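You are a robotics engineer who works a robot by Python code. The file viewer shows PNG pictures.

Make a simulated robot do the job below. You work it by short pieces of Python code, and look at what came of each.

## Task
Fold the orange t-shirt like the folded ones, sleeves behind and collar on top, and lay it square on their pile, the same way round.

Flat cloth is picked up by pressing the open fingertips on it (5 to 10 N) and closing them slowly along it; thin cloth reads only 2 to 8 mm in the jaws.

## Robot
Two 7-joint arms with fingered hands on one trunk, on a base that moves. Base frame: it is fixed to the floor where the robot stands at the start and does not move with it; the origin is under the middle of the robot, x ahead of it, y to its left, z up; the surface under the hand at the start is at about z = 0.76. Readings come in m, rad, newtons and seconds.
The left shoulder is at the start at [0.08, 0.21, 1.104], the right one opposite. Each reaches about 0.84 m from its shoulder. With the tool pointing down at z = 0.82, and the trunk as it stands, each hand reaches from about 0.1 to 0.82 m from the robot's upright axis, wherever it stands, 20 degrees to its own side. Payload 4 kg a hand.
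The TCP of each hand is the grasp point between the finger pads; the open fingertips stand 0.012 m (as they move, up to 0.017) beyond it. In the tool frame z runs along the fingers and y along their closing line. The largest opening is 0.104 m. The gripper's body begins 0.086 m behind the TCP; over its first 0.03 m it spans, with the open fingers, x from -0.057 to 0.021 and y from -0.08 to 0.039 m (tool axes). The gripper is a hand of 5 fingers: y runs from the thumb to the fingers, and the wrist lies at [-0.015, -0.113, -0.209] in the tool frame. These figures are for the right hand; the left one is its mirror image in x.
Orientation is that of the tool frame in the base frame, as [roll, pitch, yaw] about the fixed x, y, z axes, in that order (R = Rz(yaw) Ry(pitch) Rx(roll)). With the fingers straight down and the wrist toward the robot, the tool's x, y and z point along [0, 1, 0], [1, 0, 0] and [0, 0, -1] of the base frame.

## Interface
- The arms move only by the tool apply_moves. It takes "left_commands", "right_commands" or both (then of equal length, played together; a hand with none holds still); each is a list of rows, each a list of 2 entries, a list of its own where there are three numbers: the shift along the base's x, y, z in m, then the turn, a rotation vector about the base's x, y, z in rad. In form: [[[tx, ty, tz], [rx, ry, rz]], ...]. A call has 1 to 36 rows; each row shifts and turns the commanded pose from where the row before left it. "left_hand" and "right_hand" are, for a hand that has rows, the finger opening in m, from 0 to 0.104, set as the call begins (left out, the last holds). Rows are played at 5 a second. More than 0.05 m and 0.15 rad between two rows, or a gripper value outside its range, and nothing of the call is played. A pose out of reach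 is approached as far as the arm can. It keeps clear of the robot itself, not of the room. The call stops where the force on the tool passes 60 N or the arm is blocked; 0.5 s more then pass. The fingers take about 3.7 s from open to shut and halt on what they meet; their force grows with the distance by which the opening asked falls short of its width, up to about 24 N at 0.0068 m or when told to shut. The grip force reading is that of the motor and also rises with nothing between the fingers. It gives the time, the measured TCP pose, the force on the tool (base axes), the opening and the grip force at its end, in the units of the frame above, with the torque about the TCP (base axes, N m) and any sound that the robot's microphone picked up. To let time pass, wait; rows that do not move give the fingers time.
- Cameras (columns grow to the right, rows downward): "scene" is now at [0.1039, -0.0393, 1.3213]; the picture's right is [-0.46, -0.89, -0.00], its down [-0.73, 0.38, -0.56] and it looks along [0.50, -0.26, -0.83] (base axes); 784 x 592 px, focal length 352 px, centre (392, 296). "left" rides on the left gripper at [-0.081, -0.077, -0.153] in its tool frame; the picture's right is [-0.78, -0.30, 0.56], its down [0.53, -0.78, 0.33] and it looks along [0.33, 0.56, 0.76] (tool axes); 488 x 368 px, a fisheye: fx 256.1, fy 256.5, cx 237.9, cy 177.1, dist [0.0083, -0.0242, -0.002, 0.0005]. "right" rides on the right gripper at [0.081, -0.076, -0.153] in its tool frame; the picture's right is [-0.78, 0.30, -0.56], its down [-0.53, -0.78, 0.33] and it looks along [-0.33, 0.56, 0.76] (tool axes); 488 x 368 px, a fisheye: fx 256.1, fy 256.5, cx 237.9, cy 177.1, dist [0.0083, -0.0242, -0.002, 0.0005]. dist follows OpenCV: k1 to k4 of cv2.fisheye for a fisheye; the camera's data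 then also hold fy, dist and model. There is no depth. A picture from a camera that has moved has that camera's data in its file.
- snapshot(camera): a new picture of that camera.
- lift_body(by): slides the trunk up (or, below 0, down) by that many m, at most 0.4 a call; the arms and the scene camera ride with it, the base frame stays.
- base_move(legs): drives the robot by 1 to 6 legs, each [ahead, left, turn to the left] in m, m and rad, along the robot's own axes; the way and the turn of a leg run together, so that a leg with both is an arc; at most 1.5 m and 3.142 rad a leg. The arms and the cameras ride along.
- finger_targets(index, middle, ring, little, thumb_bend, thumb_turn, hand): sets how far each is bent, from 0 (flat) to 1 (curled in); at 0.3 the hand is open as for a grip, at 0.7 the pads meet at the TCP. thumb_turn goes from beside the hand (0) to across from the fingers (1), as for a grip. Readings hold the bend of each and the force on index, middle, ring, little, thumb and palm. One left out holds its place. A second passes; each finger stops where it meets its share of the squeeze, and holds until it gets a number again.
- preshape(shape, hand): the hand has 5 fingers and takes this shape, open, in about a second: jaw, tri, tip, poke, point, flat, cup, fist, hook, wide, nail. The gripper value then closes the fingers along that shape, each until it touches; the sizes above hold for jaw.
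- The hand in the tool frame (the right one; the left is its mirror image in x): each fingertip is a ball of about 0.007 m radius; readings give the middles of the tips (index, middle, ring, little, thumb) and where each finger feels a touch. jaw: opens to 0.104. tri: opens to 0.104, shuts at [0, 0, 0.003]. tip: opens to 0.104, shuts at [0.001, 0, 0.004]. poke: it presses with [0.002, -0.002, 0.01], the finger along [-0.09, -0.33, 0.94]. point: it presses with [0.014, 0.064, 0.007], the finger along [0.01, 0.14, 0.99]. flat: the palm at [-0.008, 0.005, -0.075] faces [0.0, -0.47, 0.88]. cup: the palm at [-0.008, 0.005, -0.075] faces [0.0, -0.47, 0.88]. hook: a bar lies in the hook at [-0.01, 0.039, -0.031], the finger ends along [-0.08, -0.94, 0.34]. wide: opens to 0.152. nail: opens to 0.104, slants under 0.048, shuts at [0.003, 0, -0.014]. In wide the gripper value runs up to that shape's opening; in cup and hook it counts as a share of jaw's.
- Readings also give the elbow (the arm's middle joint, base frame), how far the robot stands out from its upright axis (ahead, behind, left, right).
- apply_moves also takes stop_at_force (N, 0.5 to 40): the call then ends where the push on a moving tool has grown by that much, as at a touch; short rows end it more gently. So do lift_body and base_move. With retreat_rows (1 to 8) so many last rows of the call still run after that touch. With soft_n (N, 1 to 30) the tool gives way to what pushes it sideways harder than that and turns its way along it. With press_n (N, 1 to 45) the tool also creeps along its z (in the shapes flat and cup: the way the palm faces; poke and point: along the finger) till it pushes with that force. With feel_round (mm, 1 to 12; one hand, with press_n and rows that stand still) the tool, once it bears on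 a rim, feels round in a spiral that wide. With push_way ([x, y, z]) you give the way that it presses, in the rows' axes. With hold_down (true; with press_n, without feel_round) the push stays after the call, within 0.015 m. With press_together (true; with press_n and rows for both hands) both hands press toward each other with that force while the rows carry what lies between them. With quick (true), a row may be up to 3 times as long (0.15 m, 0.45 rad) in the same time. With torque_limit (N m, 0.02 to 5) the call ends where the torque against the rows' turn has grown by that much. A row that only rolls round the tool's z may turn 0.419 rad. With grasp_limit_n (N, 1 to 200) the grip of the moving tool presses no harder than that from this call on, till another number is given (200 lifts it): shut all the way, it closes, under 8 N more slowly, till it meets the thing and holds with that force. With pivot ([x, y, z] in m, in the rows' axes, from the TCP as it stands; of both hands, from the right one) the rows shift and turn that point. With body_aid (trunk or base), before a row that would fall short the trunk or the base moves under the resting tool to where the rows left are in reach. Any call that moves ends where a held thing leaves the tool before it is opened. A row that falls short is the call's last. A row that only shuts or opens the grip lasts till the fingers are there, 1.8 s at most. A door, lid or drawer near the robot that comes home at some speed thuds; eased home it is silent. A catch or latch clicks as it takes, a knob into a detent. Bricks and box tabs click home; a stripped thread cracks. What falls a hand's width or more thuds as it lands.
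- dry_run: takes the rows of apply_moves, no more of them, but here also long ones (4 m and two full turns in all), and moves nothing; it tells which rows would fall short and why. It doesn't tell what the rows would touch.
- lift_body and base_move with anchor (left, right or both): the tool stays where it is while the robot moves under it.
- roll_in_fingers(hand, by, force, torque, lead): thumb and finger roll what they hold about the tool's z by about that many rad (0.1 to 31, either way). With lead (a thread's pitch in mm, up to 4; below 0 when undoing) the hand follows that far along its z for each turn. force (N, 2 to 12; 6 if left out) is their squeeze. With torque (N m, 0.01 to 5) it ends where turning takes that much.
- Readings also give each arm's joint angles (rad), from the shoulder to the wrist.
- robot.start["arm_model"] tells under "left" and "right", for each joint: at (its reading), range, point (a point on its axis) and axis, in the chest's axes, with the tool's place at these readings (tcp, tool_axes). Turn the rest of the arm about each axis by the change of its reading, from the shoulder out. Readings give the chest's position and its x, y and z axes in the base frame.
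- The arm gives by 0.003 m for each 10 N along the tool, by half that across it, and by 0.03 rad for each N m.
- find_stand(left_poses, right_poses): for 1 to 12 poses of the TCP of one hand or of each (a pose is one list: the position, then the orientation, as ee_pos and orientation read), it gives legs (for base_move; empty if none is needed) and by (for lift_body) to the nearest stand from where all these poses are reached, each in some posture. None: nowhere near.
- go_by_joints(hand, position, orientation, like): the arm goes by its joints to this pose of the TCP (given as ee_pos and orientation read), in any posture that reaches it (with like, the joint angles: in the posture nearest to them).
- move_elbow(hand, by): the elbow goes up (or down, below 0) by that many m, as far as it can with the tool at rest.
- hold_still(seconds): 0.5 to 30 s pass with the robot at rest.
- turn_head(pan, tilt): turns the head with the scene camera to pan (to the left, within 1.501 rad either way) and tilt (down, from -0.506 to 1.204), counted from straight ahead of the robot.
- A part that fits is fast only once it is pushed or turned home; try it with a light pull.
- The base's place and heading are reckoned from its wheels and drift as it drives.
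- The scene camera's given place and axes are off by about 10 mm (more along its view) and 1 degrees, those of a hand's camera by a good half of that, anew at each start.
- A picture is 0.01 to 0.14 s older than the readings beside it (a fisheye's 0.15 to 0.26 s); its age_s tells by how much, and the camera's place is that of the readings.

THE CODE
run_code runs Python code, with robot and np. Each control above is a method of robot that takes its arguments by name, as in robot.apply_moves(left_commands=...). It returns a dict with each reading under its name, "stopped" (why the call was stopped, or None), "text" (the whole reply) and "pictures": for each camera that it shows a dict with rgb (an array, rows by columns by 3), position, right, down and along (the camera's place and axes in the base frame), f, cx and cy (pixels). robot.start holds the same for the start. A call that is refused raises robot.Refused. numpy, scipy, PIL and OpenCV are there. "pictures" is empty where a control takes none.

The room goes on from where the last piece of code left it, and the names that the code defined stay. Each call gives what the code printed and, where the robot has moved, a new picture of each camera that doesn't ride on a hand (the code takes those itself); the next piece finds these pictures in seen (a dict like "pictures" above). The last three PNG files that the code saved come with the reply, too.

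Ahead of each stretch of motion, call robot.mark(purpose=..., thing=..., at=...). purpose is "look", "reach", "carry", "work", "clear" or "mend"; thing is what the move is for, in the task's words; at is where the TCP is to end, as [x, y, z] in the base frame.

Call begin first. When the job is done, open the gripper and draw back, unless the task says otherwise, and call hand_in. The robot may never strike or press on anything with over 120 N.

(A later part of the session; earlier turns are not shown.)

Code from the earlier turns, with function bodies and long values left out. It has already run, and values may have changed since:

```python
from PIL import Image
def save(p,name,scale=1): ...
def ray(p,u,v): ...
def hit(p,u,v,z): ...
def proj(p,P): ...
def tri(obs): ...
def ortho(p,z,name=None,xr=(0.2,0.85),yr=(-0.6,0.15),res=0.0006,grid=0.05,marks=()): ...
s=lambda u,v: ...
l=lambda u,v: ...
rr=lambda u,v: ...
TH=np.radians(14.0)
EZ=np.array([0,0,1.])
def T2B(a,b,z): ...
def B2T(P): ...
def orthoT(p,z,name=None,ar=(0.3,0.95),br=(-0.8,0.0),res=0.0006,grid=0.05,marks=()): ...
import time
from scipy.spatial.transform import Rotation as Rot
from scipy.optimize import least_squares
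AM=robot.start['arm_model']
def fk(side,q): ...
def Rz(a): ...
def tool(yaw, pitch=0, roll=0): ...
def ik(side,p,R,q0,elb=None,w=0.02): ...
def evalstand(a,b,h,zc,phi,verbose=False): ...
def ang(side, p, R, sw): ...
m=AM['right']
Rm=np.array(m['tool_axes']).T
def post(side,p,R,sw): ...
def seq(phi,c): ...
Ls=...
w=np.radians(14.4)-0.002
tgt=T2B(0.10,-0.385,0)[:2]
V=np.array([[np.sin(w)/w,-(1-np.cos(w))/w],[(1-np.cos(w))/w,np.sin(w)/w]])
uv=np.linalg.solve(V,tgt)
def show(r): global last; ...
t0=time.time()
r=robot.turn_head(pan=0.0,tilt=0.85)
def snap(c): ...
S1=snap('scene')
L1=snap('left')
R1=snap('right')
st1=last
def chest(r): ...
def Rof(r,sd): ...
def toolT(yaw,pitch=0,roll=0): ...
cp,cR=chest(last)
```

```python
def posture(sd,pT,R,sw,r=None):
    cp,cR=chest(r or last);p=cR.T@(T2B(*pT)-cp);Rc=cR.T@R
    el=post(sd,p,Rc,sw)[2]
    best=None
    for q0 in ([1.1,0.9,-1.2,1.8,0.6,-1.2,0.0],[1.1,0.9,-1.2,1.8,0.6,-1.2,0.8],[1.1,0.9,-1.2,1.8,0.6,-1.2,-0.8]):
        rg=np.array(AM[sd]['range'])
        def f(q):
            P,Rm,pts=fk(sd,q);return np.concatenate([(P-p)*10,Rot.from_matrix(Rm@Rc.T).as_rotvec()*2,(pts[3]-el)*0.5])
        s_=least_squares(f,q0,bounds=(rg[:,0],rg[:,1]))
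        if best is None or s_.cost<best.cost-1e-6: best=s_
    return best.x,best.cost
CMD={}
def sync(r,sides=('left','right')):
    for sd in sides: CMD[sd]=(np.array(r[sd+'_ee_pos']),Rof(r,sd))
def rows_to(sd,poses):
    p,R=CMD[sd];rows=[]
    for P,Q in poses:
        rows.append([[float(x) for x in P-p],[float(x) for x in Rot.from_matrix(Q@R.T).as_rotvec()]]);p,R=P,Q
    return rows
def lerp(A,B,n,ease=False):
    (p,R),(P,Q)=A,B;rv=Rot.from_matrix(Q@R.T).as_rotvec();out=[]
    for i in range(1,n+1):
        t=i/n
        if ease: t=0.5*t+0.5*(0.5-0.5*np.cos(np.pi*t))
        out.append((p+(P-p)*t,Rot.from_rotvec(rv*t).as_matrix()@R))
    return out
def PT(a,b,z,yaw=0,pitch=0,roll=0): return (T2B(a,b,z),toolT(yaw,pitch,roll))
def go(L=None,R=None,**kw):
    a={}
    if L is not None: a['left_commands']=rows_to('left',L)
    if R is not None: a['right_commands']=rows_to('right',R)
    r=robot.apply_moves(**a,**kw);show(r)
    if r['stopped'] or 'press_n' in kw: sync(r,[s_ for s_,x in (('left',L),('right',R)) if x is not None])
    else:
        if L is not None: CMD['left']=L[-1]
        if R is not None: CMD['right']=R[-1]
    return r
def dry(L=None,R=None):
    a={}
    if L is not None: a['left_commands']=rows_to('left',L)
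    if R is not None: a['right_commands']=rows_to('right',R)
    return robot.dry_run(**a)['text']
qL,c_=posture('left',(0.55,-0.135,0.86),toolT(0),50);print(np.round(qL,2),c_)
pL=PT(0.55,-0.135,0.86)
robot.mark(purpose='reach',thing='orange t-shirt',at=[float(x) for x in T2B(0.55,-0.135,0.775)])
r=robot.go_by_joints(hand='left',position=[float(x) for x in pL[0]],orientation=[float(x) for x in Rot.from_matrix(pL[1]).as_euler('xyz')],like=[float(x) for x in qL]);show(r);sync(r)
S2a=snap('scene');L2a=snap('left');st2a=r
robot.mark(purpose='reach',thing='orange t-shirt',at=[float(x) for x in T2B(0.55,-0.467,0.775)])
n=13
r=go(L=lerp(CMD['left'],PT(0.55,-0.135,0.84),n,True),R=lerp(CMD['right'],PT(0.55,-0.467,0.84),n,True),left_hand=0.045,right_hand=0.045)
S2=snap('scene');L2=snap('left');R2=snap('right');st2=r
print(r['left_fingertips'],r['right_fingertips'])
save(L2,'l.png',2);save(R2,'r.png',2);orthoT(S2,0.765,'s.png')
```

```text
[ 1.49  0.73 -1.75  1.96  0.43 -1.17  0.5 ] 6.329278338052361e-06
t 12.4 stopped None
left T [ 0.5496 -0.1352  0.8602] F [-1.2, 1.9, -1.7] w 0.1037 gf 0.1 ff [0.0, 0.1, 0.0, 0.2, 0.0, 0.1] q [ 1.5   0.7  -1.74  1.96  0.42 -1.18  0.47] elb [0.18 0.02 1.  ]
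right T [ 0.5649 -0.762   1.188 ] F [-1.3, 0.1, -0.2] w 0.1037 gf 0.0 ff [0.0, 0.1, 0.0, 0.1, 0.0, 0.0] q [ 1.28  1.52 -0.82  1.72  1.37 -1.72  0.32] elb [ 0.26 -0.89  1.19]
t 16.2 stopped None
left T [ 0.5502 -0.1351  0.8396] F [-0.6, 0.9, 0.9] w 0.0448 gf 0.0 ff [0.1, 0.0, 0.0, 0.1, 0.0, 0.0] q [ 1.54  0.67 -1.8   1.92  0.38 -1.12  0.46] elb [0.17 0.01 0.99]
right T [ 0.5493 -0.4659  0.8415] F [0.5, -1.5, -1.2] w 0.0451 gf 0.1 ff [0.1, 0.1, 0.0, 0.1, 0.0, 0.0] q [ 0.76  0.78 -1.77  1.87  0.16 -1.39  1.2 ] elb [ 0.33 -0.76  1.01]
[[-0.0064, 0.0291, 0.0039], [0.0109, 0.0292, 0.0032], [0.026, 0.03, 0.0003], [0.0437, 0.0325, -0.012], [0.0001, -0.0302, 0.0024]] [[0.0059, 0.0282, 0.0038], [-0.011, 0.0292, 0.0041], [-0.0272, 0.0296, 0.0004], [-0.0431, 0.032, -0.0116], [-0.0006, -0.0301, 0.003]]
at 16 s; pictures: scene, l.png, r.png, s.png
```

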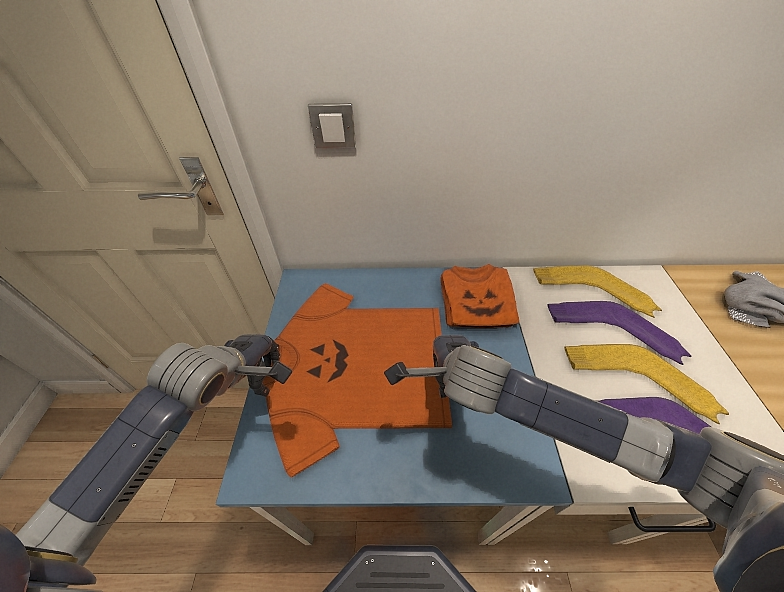

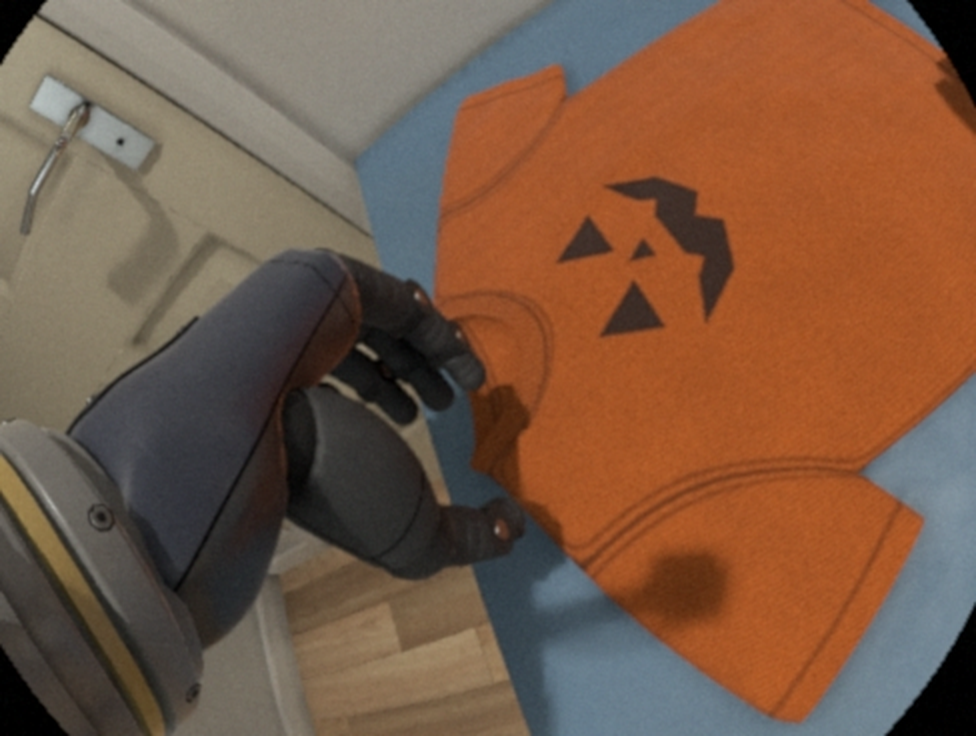

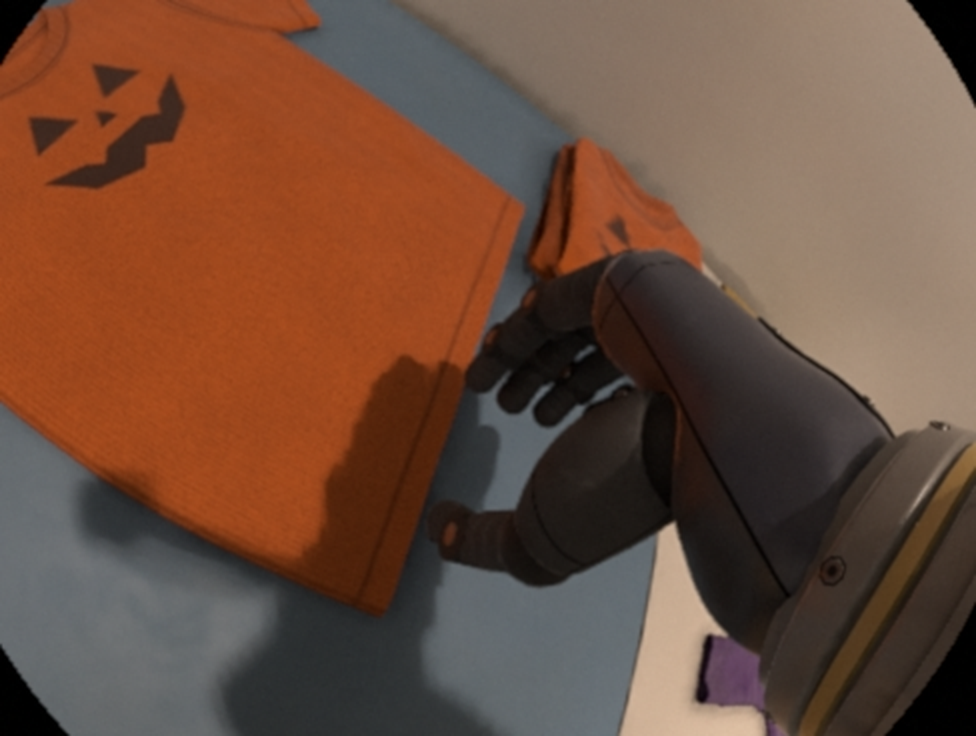

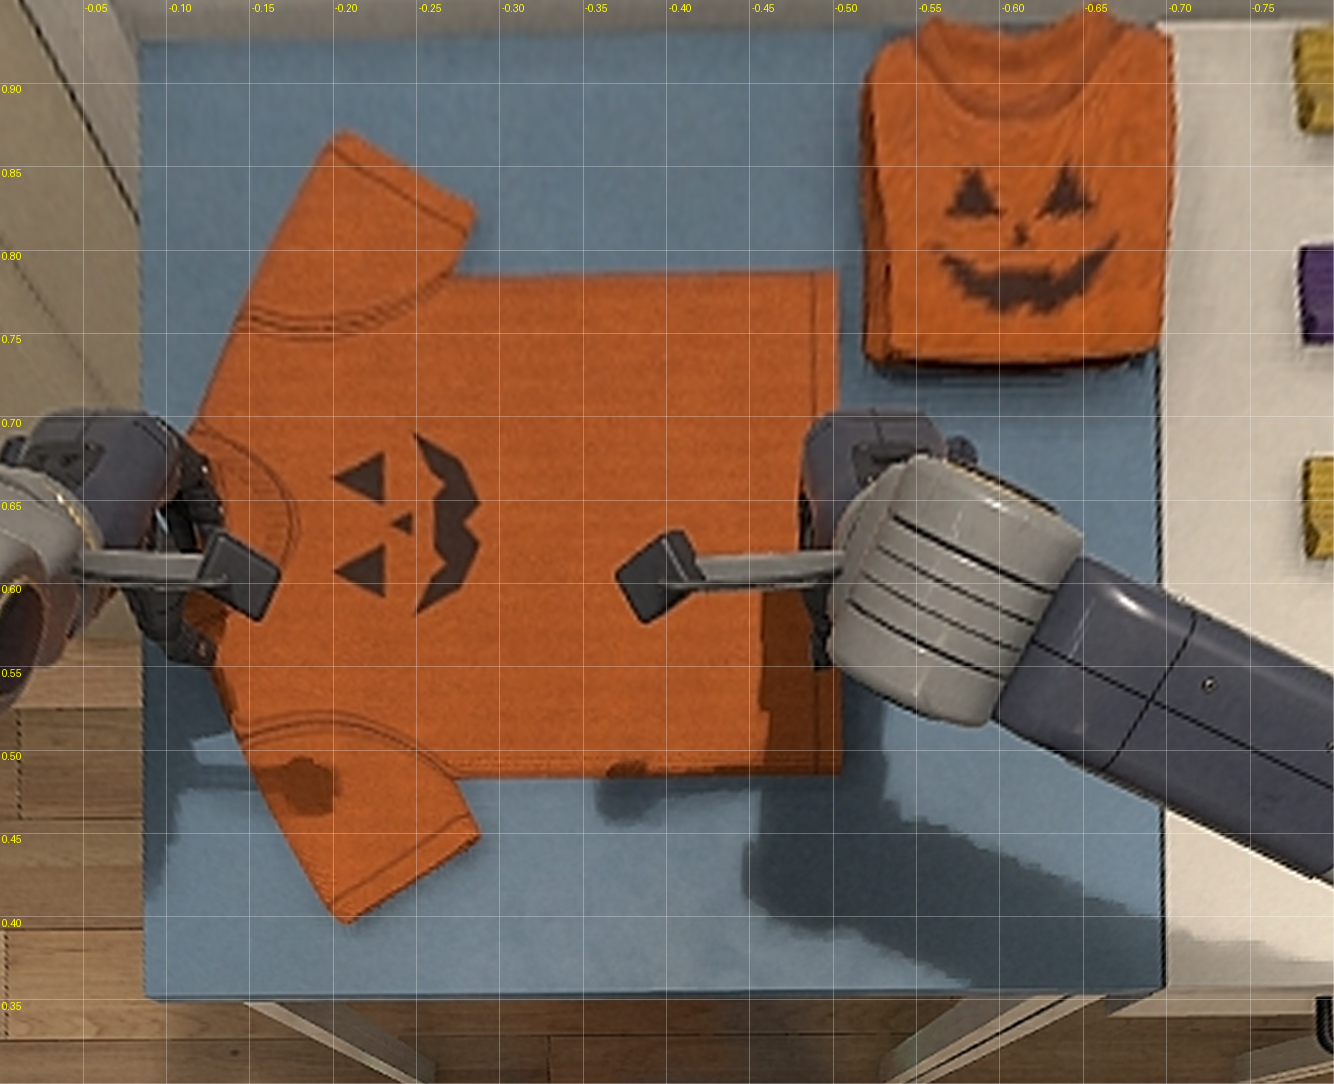

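```python
def o2p(p,c,r,z=0.765,ar1=0.95,br1=0.0,res=0.0006): return proj(p,T2B(ar1-r*res,br1-c*res,z))
OBS=[]
def addo(cam,p,d):
    for k,(c,r) in d.items(): OBS.append((cam,p,k,o2p(p,c,r)))
def addr(cam,p,d,sc=2):
    for k,(c,r) in d.items(): OBS.append((cam,p,k,np.array([(c+.5)/sc-.5,(r+.5)/sc-.5])))
addo('scene',S2,dict(eF=(331,477),eN=(333,572),mF=(413,433),mN=(414,614),hF=(837,270),hN=(841,773),sFT=(343,129),sFB=(476,208),sNT=(346,924),sNB=(481,837),pF=(454,278),pN=(456,777),tFL=(140,41),tNR=(1165,987),PeL=(974,168),PeR=(1067,160),Pn=(1020,236),PcR=(1093,10),PcL=(932,18)))
addo('left',L1,dict(eF=(302,478),eN=(304,573),mF=(385,433),mN=(386,615),hF=(808,273),hN=(813,773),sFT=(310,127),sFB=(447,208),sNB=(454,838),pF=(424,273),pN=(428,774),tFL=(105,33),PeL=(948,191),PeR=(1042,186),Pn=(995,262),PcR=(1072,26),PcL=(908,36)))
addo('right',R1,dict(hF=(798,286),hN=(815,786),sFT=(303,155),sFB=(441,236),tNR=(1139,988),PeL=(905,199),PeR=(999,192),Pn=(956,266),PcR=(1027,30),PcL=(868,43)))
addr('left',L2,dict(eF=(556,263),eN=(599,337),mF=(604,186),mN=(707,324),sFT=(462,102),sFB=(561,65),sNT=(801,723),sNB=(924,519),pF=(567,97),pN=(864,472),tFL=(356,163)))
addr('right',R2,dict(eF=(92,64),eN=(28,117),mF=(172,73),mN=(45,185),hF=(524,207),hN=(384,616),sFB=(320,26),pF=(282,35),PeL=(620,216)))
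def tipw(r,sd,i): return np.array(r[sd+'_ee_pos'])+Rof(r,sd)@np.array(r[sd+'_fingertips'][i])
KN=[]
for i,uv_ in ((0,(470,375)),(1,(438,396)),(2,(403,408)),(4,(508,518))): KN.append(('left',L2,tipw(st2,'left',i),(np.array(uv_)+.5)/2-.5,2.0))
for i,uv_ in ((0,(481,378)),(1,(513,400)),(2,(548,412)),(4,(446,521))): KN.append(('right',R2,tipw(st2,'right',i),(np.array(uv_)+.5)/2-.5,2.0))
KN+= [('scene',S1,tipw(st1,'right',4),np.array([752,261.]),2.0),('scene',S2,tipw(st2,'left',4),o2p(S2,205,655),1.5),('scene',S2,tipw(st2,'right',4),o2p(S2,822,660),1.5)]
def corr(p,x):
    M=np.stack([p['right'],p['down'],p['along']],1);M2=M@Rot.from_rotvec(x[3:]).as_matrix()
    q=dict(p);q['position']=p['position']+M@x[:3];q['right'],q['down'],q['along']=M2.T;return q
names=sorted({o[2] for o in OBS});cams=['scene','left','right']
def unpack(x): return {c:x[6*i:6*i+6] for i,c in enumerate(cams)},{n:x[18+3*i:21+3*i] for i,n in enumerate(names)}
def res_(x):
    C,P=unpack(x);e=[]
    for cam,p,k,uv_ in OBS: e.append((proj(corr(p,C[cam]),P[k])-uv_)/0.7)
    for cam,p,X,uv_,sg in KN: e.append((proj(corr(p,C[cam]),X)-uv_)/sg)
    for c in cams:
        k=1 if c=='scene' else 0.6
        e.append(C[c][:3]/(0.007*k));e.append(C[c][3:]/(0.012*k))
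    zs=np.array([P[n][2] for n in names if n[0] not in 'Pt']);e.append((zs-zs.mean())/0.002)
    e.append(np.array([(P[n][2]-zs.mean()+0.004)/0.002 for n in names if n[0]=='t']))
    return np.concatenate(e)
x0=np.concatenate([np.zeros(18)]+[[hit(p,*uv_,0.77) for cam,p,k,uv_ in OBS if k==n][0] for n in names])
sol=least_squares(res_,x0,loss='soft_l1');CAL,LM=unpack(sol.x)
print('rms',np.sqrt(np.mean(res_(sol.x)**2)))
for c in cams: print(c,np.round(CAL[c][:3]*1000,1),np.round(np.degrees(CAL[c][3:]),2))
for n in names: print(n,np.round(B2T(LM[n]),4))
for cam,p,X,uv_,sg in KN: print(cam,np.round(proj(corr(p,CAL[cam]),X)-uv_,1))
def csnap(c): return corr(snap(c),CAL[c])
zS=np.mean([LM[n][2] for n in names if n[0] not in 'Pt'])
orthoT(corr(L2,CAL['left']),zS,'l.png',ar=(0.38,0.78),br=(-0.45,-0.03),res=0.0004,grid=0.02)
orthoT(corr(L1,CAL['left']),LM['Pn'][2],'r.png',ar=(0.65,0.95),br=(-0.75,-0.42),res=0.0003,grid=0.02)
orthoT(corr(R1,CAL['right']),LM['Pn'][2],'s.png',ar=(0.65,0.95),br=(-0.75,-0.42),res=0.0003,grid=0.02)
```

```text
rms 0.49847182617151825
scene [-4.2  3.5  1.2] [ 0.06 -0.97 -0.1 ]
left [-0.8  1.7  0.6] [-0.34  0.06 -0.5 ]
right [-0.5  1.5  2. ] [0.   0.44 0.66]
PcL [ 0.9115 -0.5328  0.7887]
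PcR [ 0.9163 -0.6249  0.7905]
PeL [ 0.8197 -0.5545  0.7941]
PeR [ 0.8229 -0.608   0.7947]
Pn [ 0.781  -0.5826  0.793 ]
eF [ 0.6591 -0.1813  0.7655]
eN [ 0.6029 -0.1826  0.7651]
hF [ 0.7854 -0.4831  0.7636]
hN [ 0.4853 -0.4894  0.7639]
mF [ 0.687  -0.2304  0.7654]
mN [ 0.5773 -0.2319  0.7643]
pF [ 0.7837 -0.2527  0.7629]
pN [ 0.4797 -0.2585  0.7645]
sFB [ 0.821  -0.2665  0.7642]
sFT [ 0.8692 -0.1843  0.7638]
sNB [ 0.4455 -0.2739  0.7641]
sNT [ 0.3923 -0.1932  0.7639]
tFL [ 0.9267 -0.0593  0.7587]
tNR [ 0.3602 -0.6836  0.7605]
left [ 1.1 -0.5]
left [ 0.1 -0.5]
left [1.7 0.7]
left [-1.9  0.7]
right [-0.8  0.1]
right [-0.6 -1.2]
right [-0.6  0.7]
right [1.  0.7]
scene [0.1 0.4]
scene [-0.3 -1. ]
scene [-0.  -1.2]
at 16 s; pictures: l.png, r.png, s.png
```

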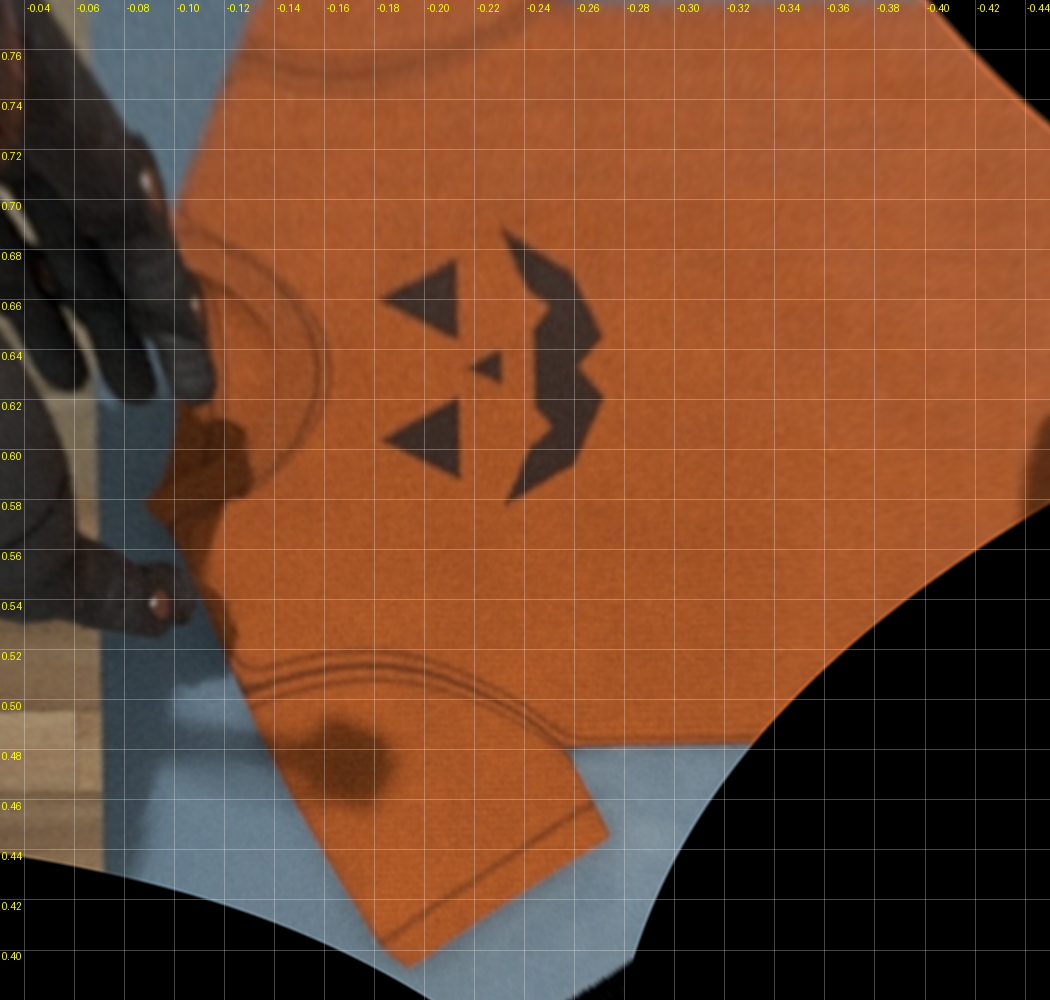

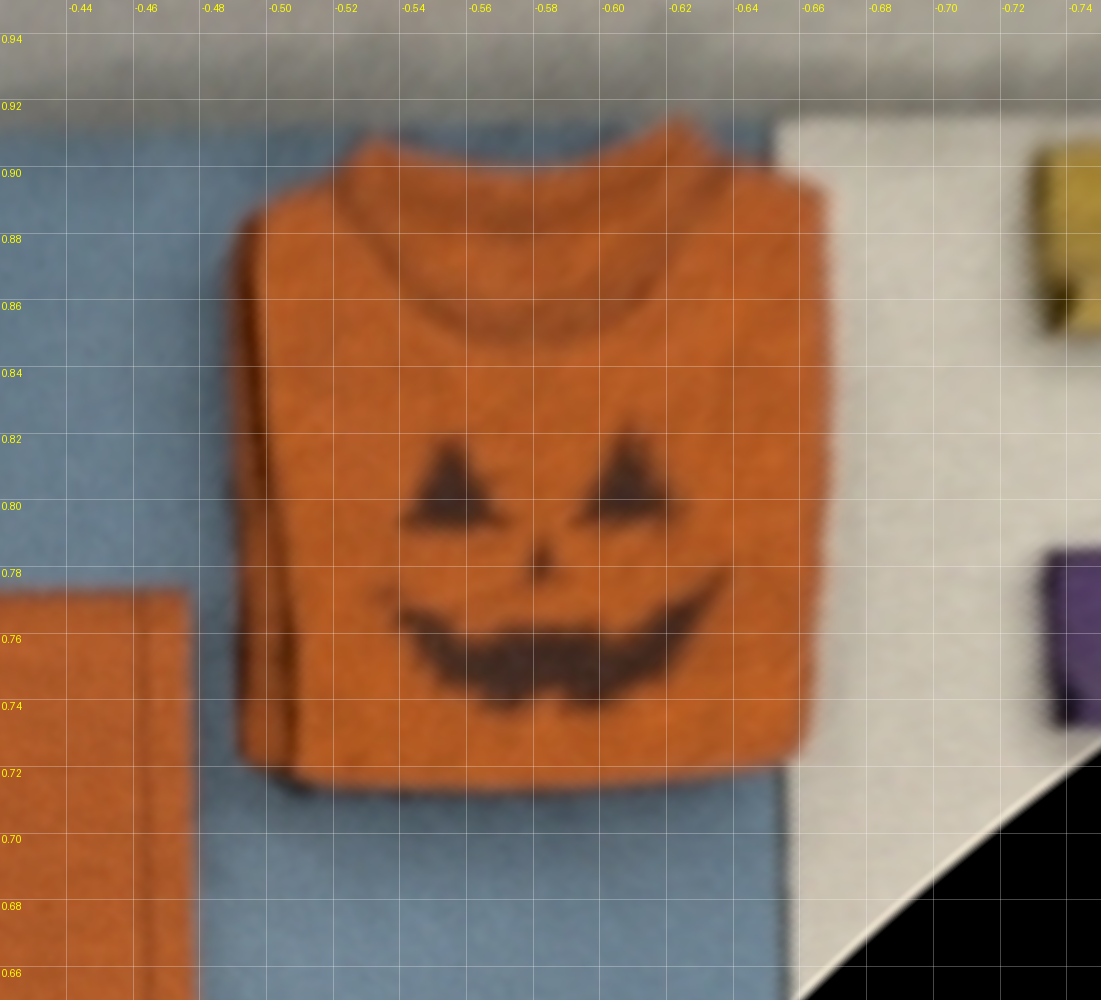

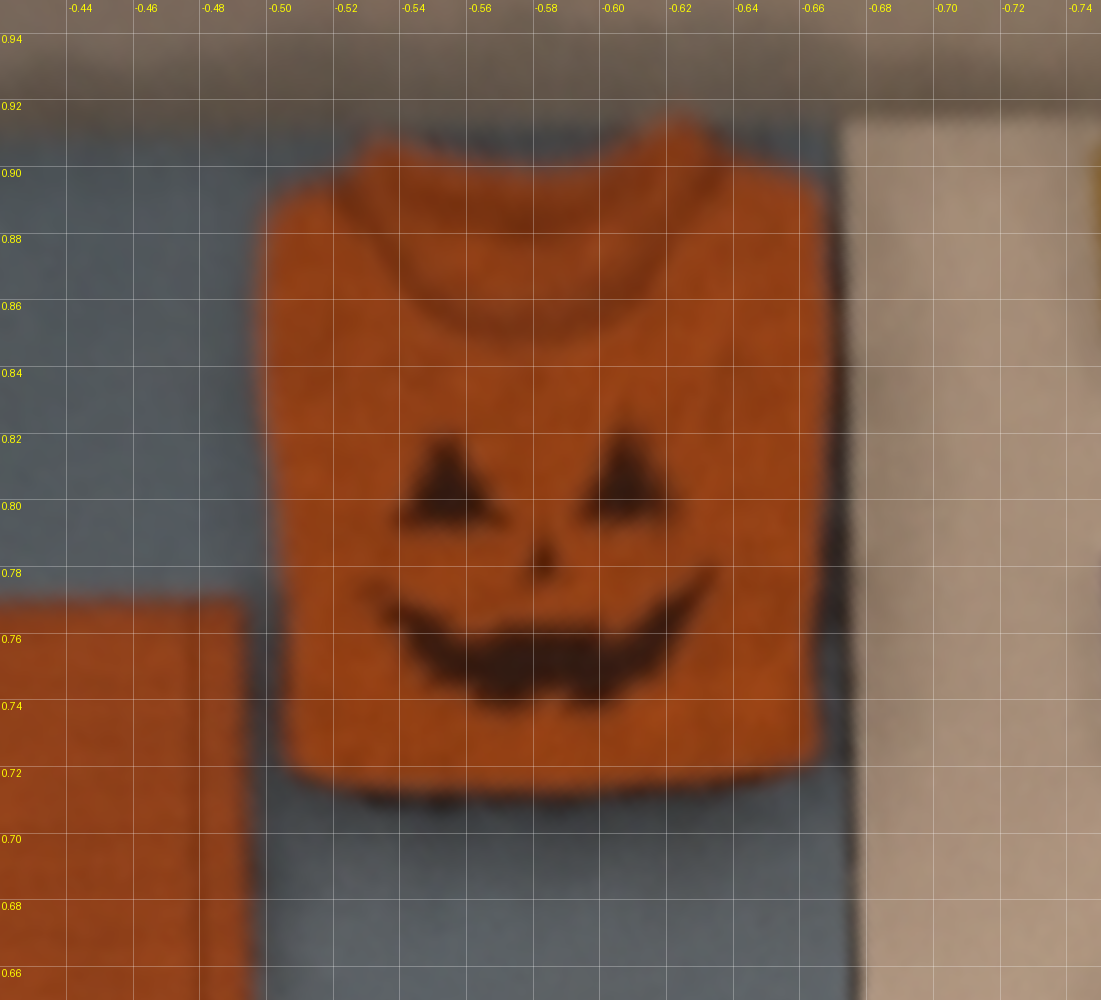

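```python
gL=(0.546,-0.136);gR=(0.551,-0.468)
robot.mark(purpose='reach',thing='orange t-shirt',at=[float(x) for x in T2B(*gR,0.774)])
r=go(L=lerp(CMD['left'],PT(*gL,0.779,1),5,True),R=lerp(CMD['right'],PT(*gR,0.779,1),5,True))
r=go(L=[CMD['left']]*5,R=[CMD['right']]*5,press_n=7)
print(r['text'])
L3=csnap('left');R3=csnap('right')
save(L3,'l.png',2);save(R3,'r.png',2)
```

```text
t 17.7 stopped None
left T [ 0.5462 -0.136   0.7789] F [-0.2, 1.4, -0.5] w 0.0448 gf 0.0 ff [0.0, 0.1, 0.0, 0.0, 0.1, 0.0] q [ 1.63  0.6  -1.95  1.78  0.27 -0.94  0.48] elb [ 0.15 -0.01  0.98]
right T [ 0.5504 -0.4677  0.7798] F [-0.9, 0.9, 0.8] w 0.0451 gf 0.1 ff [0.0, 0.0, 0.0, 0.0, 0.0, 0.1] q [ 0.81  0.72 -1.9   1.72  0.06 -1.21  1.24] elb [ 0.31 -0.76  1.  ]
t 19.2 stopped None
left T [ 0.5463 -0.1362  0.773 ] F [-1.3, 0.8, 7.8] w 0.0451 gf 0.1 ff [0.0, 0.1, 0.0, 0.0, 0.1, 0.0] q [ 1.64  0.6  -1.96  1.76  0.26 -0.92  0.48] elb [ 0.15 -0.01  0.98]
right T [ 0.5501 -0.4676  0.7735] F [0.2, 0.6, 8.6] w 0.0454 gf 0.0 ff [0.1, 0.1, 0.0, 0.1, 0.0, 0.0] q [ 0.81  0.71 -1.9   1.7   0.05 -1.19  1.24] elb [ 0.31 -0.76  1.  ]
time_s: 19.2
left_ee_pos: [0.563, 0.0, 0.773]
left_orientation: [3.136, 0.0, 1.831]
left_force: [-1.3, 0.8, 7.8]
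left_mean force: [-0.58, 0.9, 4.56]
left_ft_torque: [-0.11, -0.04, -0.01]
left_grip_width: 0.0451
left_finger_force: 0.1
left_shape: jaw
left_bend: [0.53, 0.53, 0.53, 0.52, 0.52, 1.0]
left_finger forces: [0.0, 0.1, 0.0, 0.0, 0.1, 0.0]
left_fingertips: [[-0.0064, 0.0291, 0.0039], [0.0112, 0.029, 0.0034], [0.026, 0.03, 0.0003], [0.0437, 0.0325, -0.012], [0.0001, -0.0302, 0.0024]]
left_joint angles: [1.635, 0.595, -1.962, 1.761, 0.262, -0.922, 0.48]
left_elbow: [0.1509, 0.03, 0.98]
right_ee_pos: [0.6469, -0.3206, 0.7735]
right_orientation: [3.135, -0.002, 1.829]
right_force: [0.2, 0.6, 8.6]
right_mean force: [0.06, 0.99, 3.51]
right_ft_torque: [-0.37, 0.0, -0.06]
right_grip_width: 0.0454
right_finger_force: 0.0
right_shape: jaw
right_bend: [0.53, 0.53, 0.52, 0.52, 0.52, 1.0]
right_finger forces: [0.1, 0.1, 0.0, 0.1, 0.0, 0.0]
right_fingertips: [[0.0059, 0.0282, 0.0038], [-0.011, 0.0292, 0.0041], [-0.0272, 0.0296, 0.0004], [-0.0431, 0.032, -0.0116], [-0.0006, -0.0301, 0.003]]
right_joint angles: [0.813, 0.707, -1.904, 1.698, 0.049, -1.187, 1.244]
right_elbow: [0.484, -0.66, 1.001]
left joints allow a turn about the tool's z of: [3.491, -1.222]
right joints allow a turn about the tool's z of: [2.094, -1.047]
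trunk travel left (down, up): [-0.599, 0.241]
robot x, y, heading: [0.195, -0.3513, 0.251]
stands out: [0.51, 0.27, 0.46, 0.44]
chest position: [0.1964, -0.3529, 1.2245]
chest axes: [[0.9694, 0.2456, -0.0002], [-0.2456, 0.9694, -0.0001], [0.0002, 0.0001, 1.0]]
head pan, tilt: [0.002, 0.85]
at 19 s; pictures: scene, l.png, r.png
```

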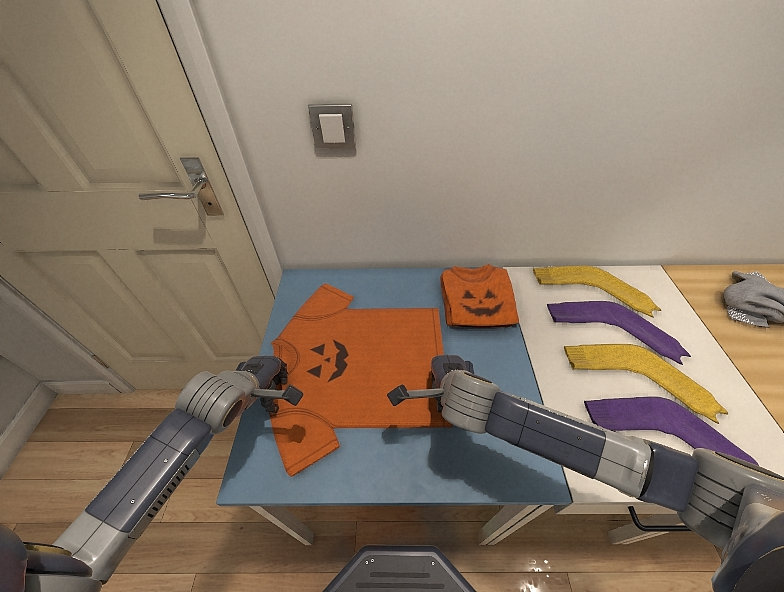

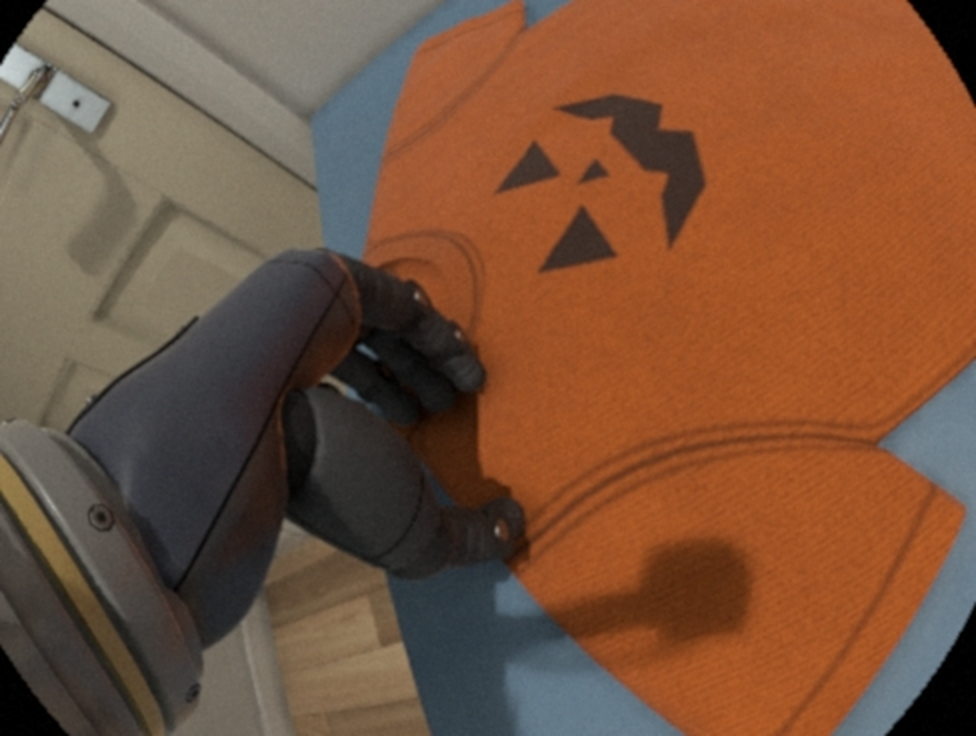

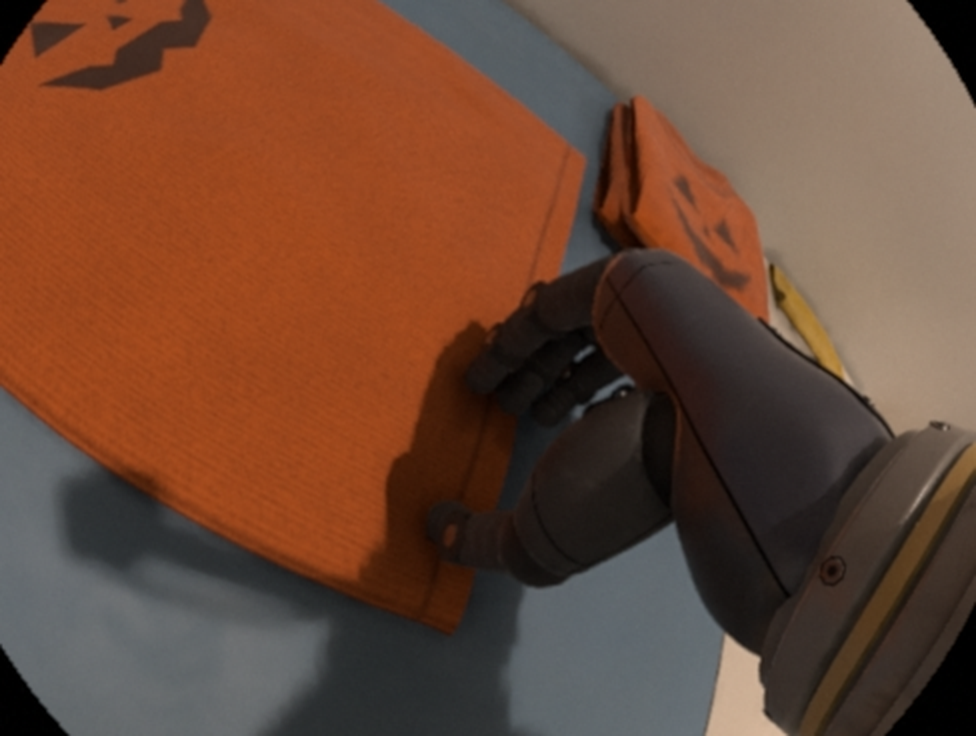

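```python
robot.mark(purpose='work',thing='orange t-shirt',at=[float(x) for x in T2B(*gR,0.774)])
r=go(L=[CMD['left']]*10,R=[CMD['right']]*10,press_n=7,left_hand=0.0,right_hand=0.0)
print(r['left_fingertips'],r['right_fingertips'])
L3=csnap('left');R3=csnap('right');S3=csnap('scene')
save(L3,'l.png',2);save(R3,'r.png',2);orthoT(S3,0.764,'s.png')
```

```text
t 23.8 stopped None
left T [ 0.546  -0.1361  0.7743] F [-0.6, 0.7, 5.9] w 0.0 gf 23.9 ff [0.0, 0.0, 0.0, 0.0, 0.0, 0.1] q [ 1.64  0.6  -1.96  1.77  0.26 -0.92  0.48] elb [ 0.15 -0.01  0.98]
right T [ 0.5497 -0.4663  0.7741] F [-3.8, 2.1, 6.1] w 0.0 gf 23.4 ff [0.0, 0.1, 0.0, 0.1, 0.0, 0.2] q [ 0.81  0.7  -1.9   1.7   0.05 -1.19  1.24] elb [ 0.31 -0.76  1.  ]
[[-0.0064, 0.0045, 0.0053], [0.0053, 0.0025, 0.0054], [0.0275, 0.0004, 0.0008], [0.0429, 0.0013, -0.0116], [-0.0013, -0.0108, 0.0041]] [[0.0048, 0.0047, 0.0047], [-0.0118, 0.005, 0.0034], [-0.0272, 0.0002, 0.0005], [-0.0425, 0.0016, -0.012], [-0.0015, -0.0104, 0.0037]]
at 24 s; pictures: scene, l.png, r.png, s.png
```

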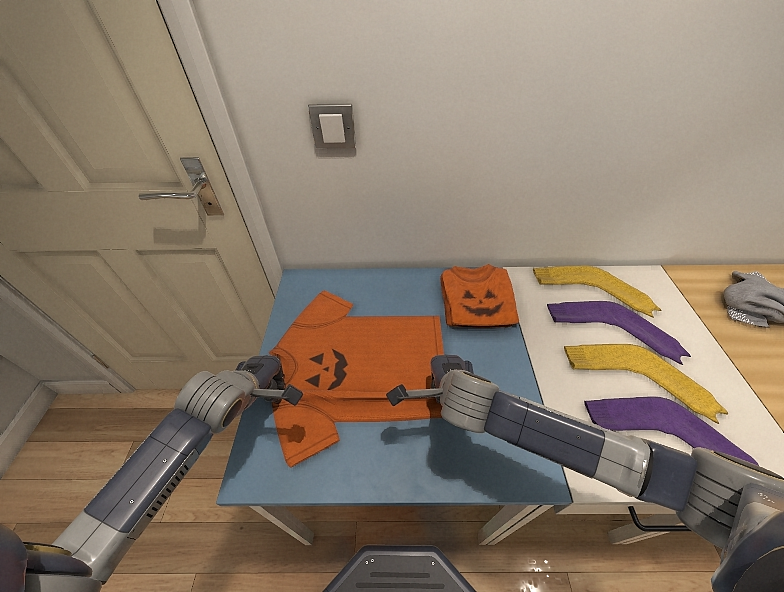

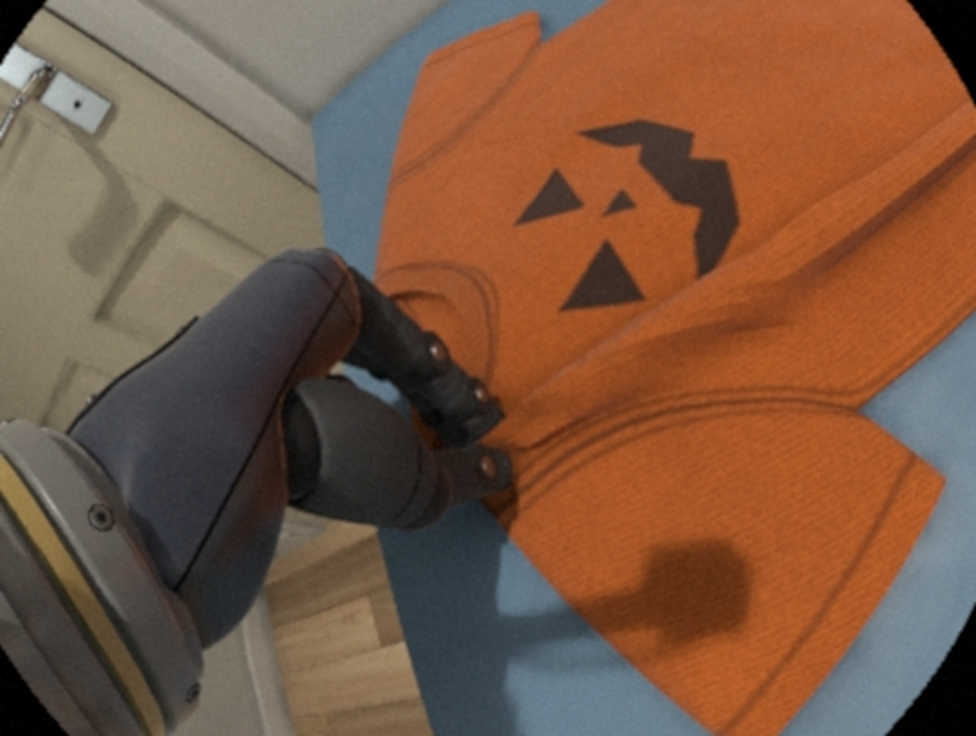

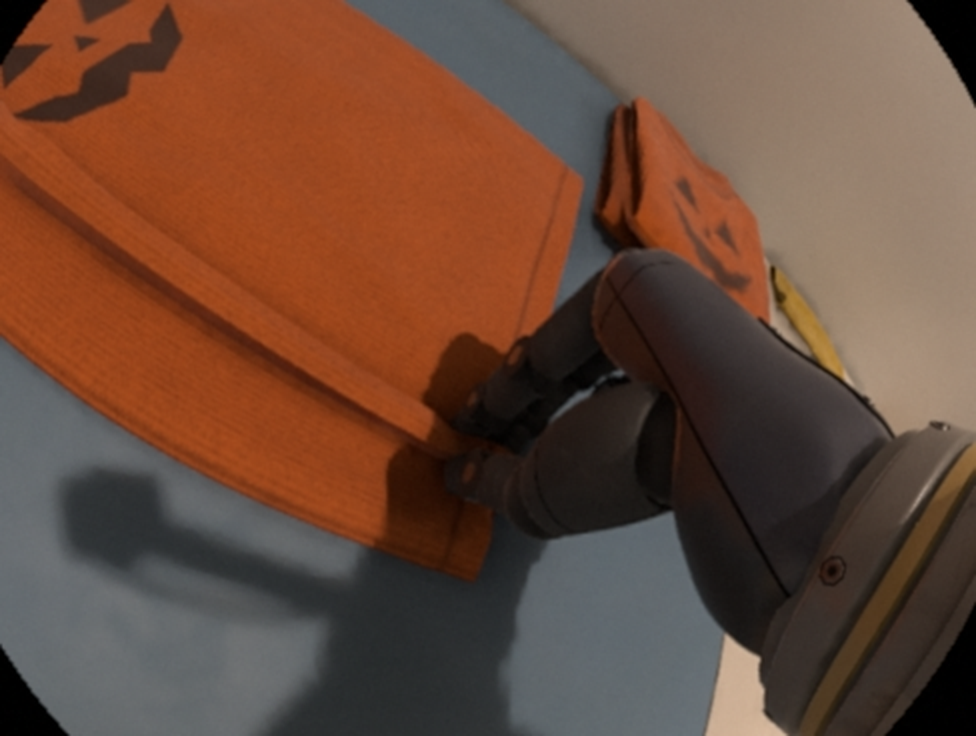

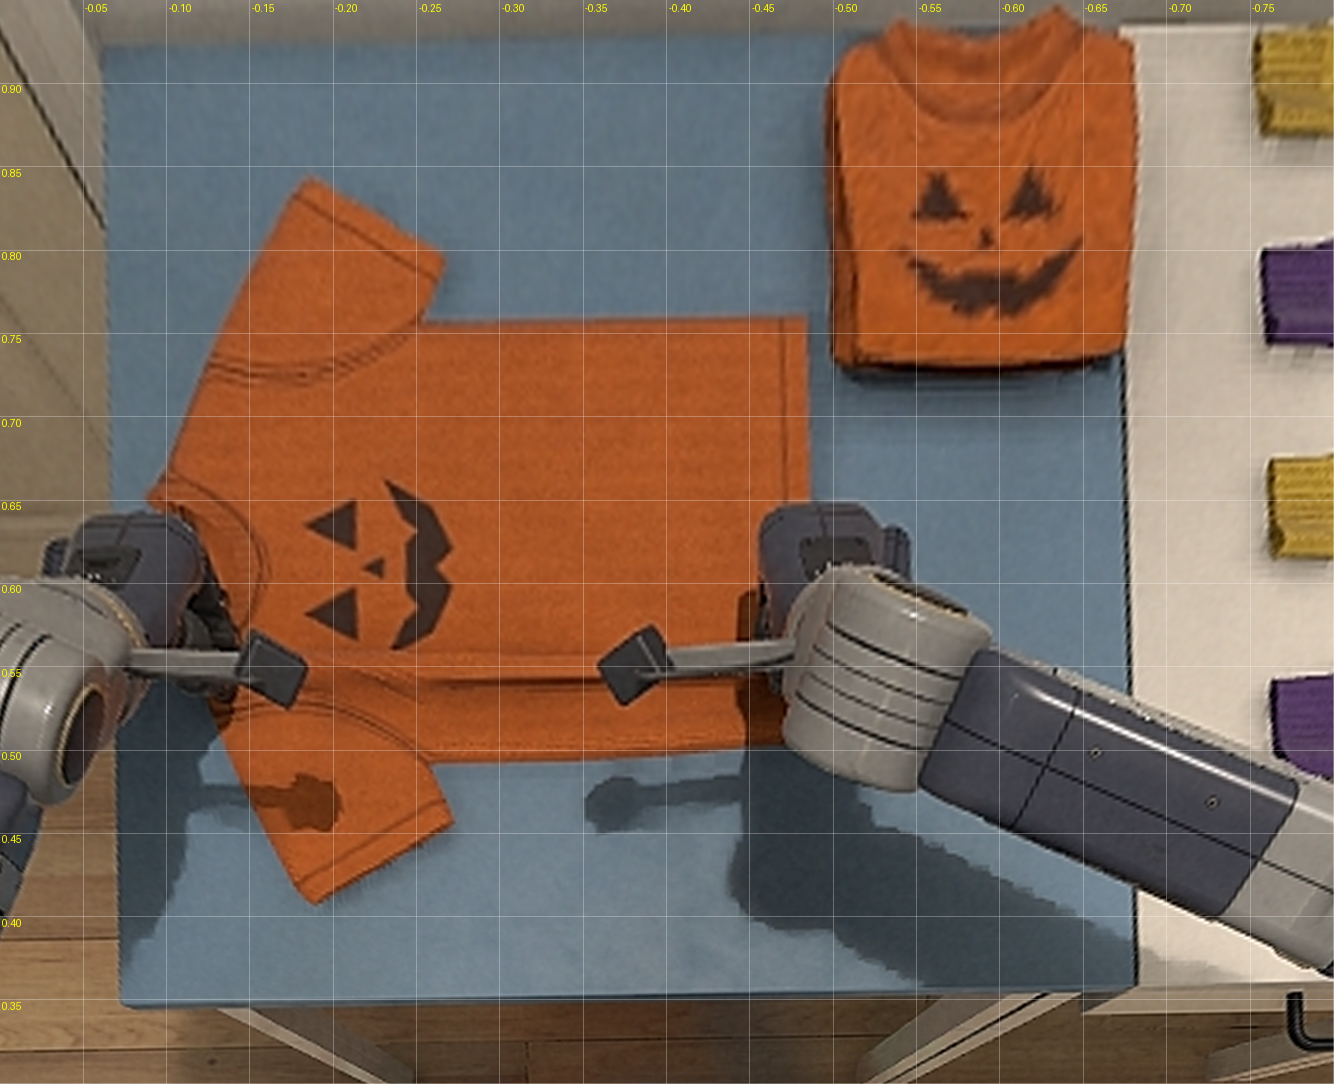

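```python
def ridge(a,z,pitch=0,db=0,spread=0.0):
    return PT(a-0.002,-0.136+db+spread/2,z,1,pitch),PT(a+0.002,-0.468+db-spread/2,z,1,pitch)
def path(keys,ns):
    L=[];R=[];cl,cr=CMD['left'],CMD['right']
    for (l_,r_),n in zip(keys,ns):
        L+=lerp(cl,l_,n);R+=lerp(cr,r_,n);cl,cr=l_,r_
    return L,R
def look(z=0.764):
    global Ls,Rs,Ss
    Ls=csnap('left');Rs=csnap('right');Ss=csnap('scene')
    save(Ls,'l.png',2);save(Rs,'r.png',2)
    Image.fromarray(Ss['rgb'][150:530,180:600]).resize((1260,1140),Image.LANCZOS).save('s.png')
robot.mark(purpose='work',thing='orange t-shirt',at=[float(x) for x in T2B(0.66,-0.468,1.10)])
L,R=path([ridge(0.549,0.79),ridge(0.58,0.90,6,spread=0.002)],[2,6])
r=go(L,R);look()
```

```text
t 26.5 stopped None
left T [ 0.5782 -0.1355  0.8958] F [-0.5, 1.1, -0.3] w 0.0 gf 24.5 ff [0.1, 0.0, 0.0, 0.0, 0.0, 0.0] q [ 1.42  0.69 -1.62  1.99  0.38 -1.19  0.49] elb [0.19 0.01 0.99]
right T [ 0.5829 -0.4703  0.8952] F [-2.5, 1.9, -2.3] w 0.0 gf 24.1 ff [0.0, 0.1, 0.0, 0.0, 0.0, 0.1] q [ 0.71  0.87 -1.66  1.91  0.19 -1.42  1.15] elb [ 0.35 -0.76  1.03]
at 27 s; pictures: scene, l.png, r.png, s.png
```

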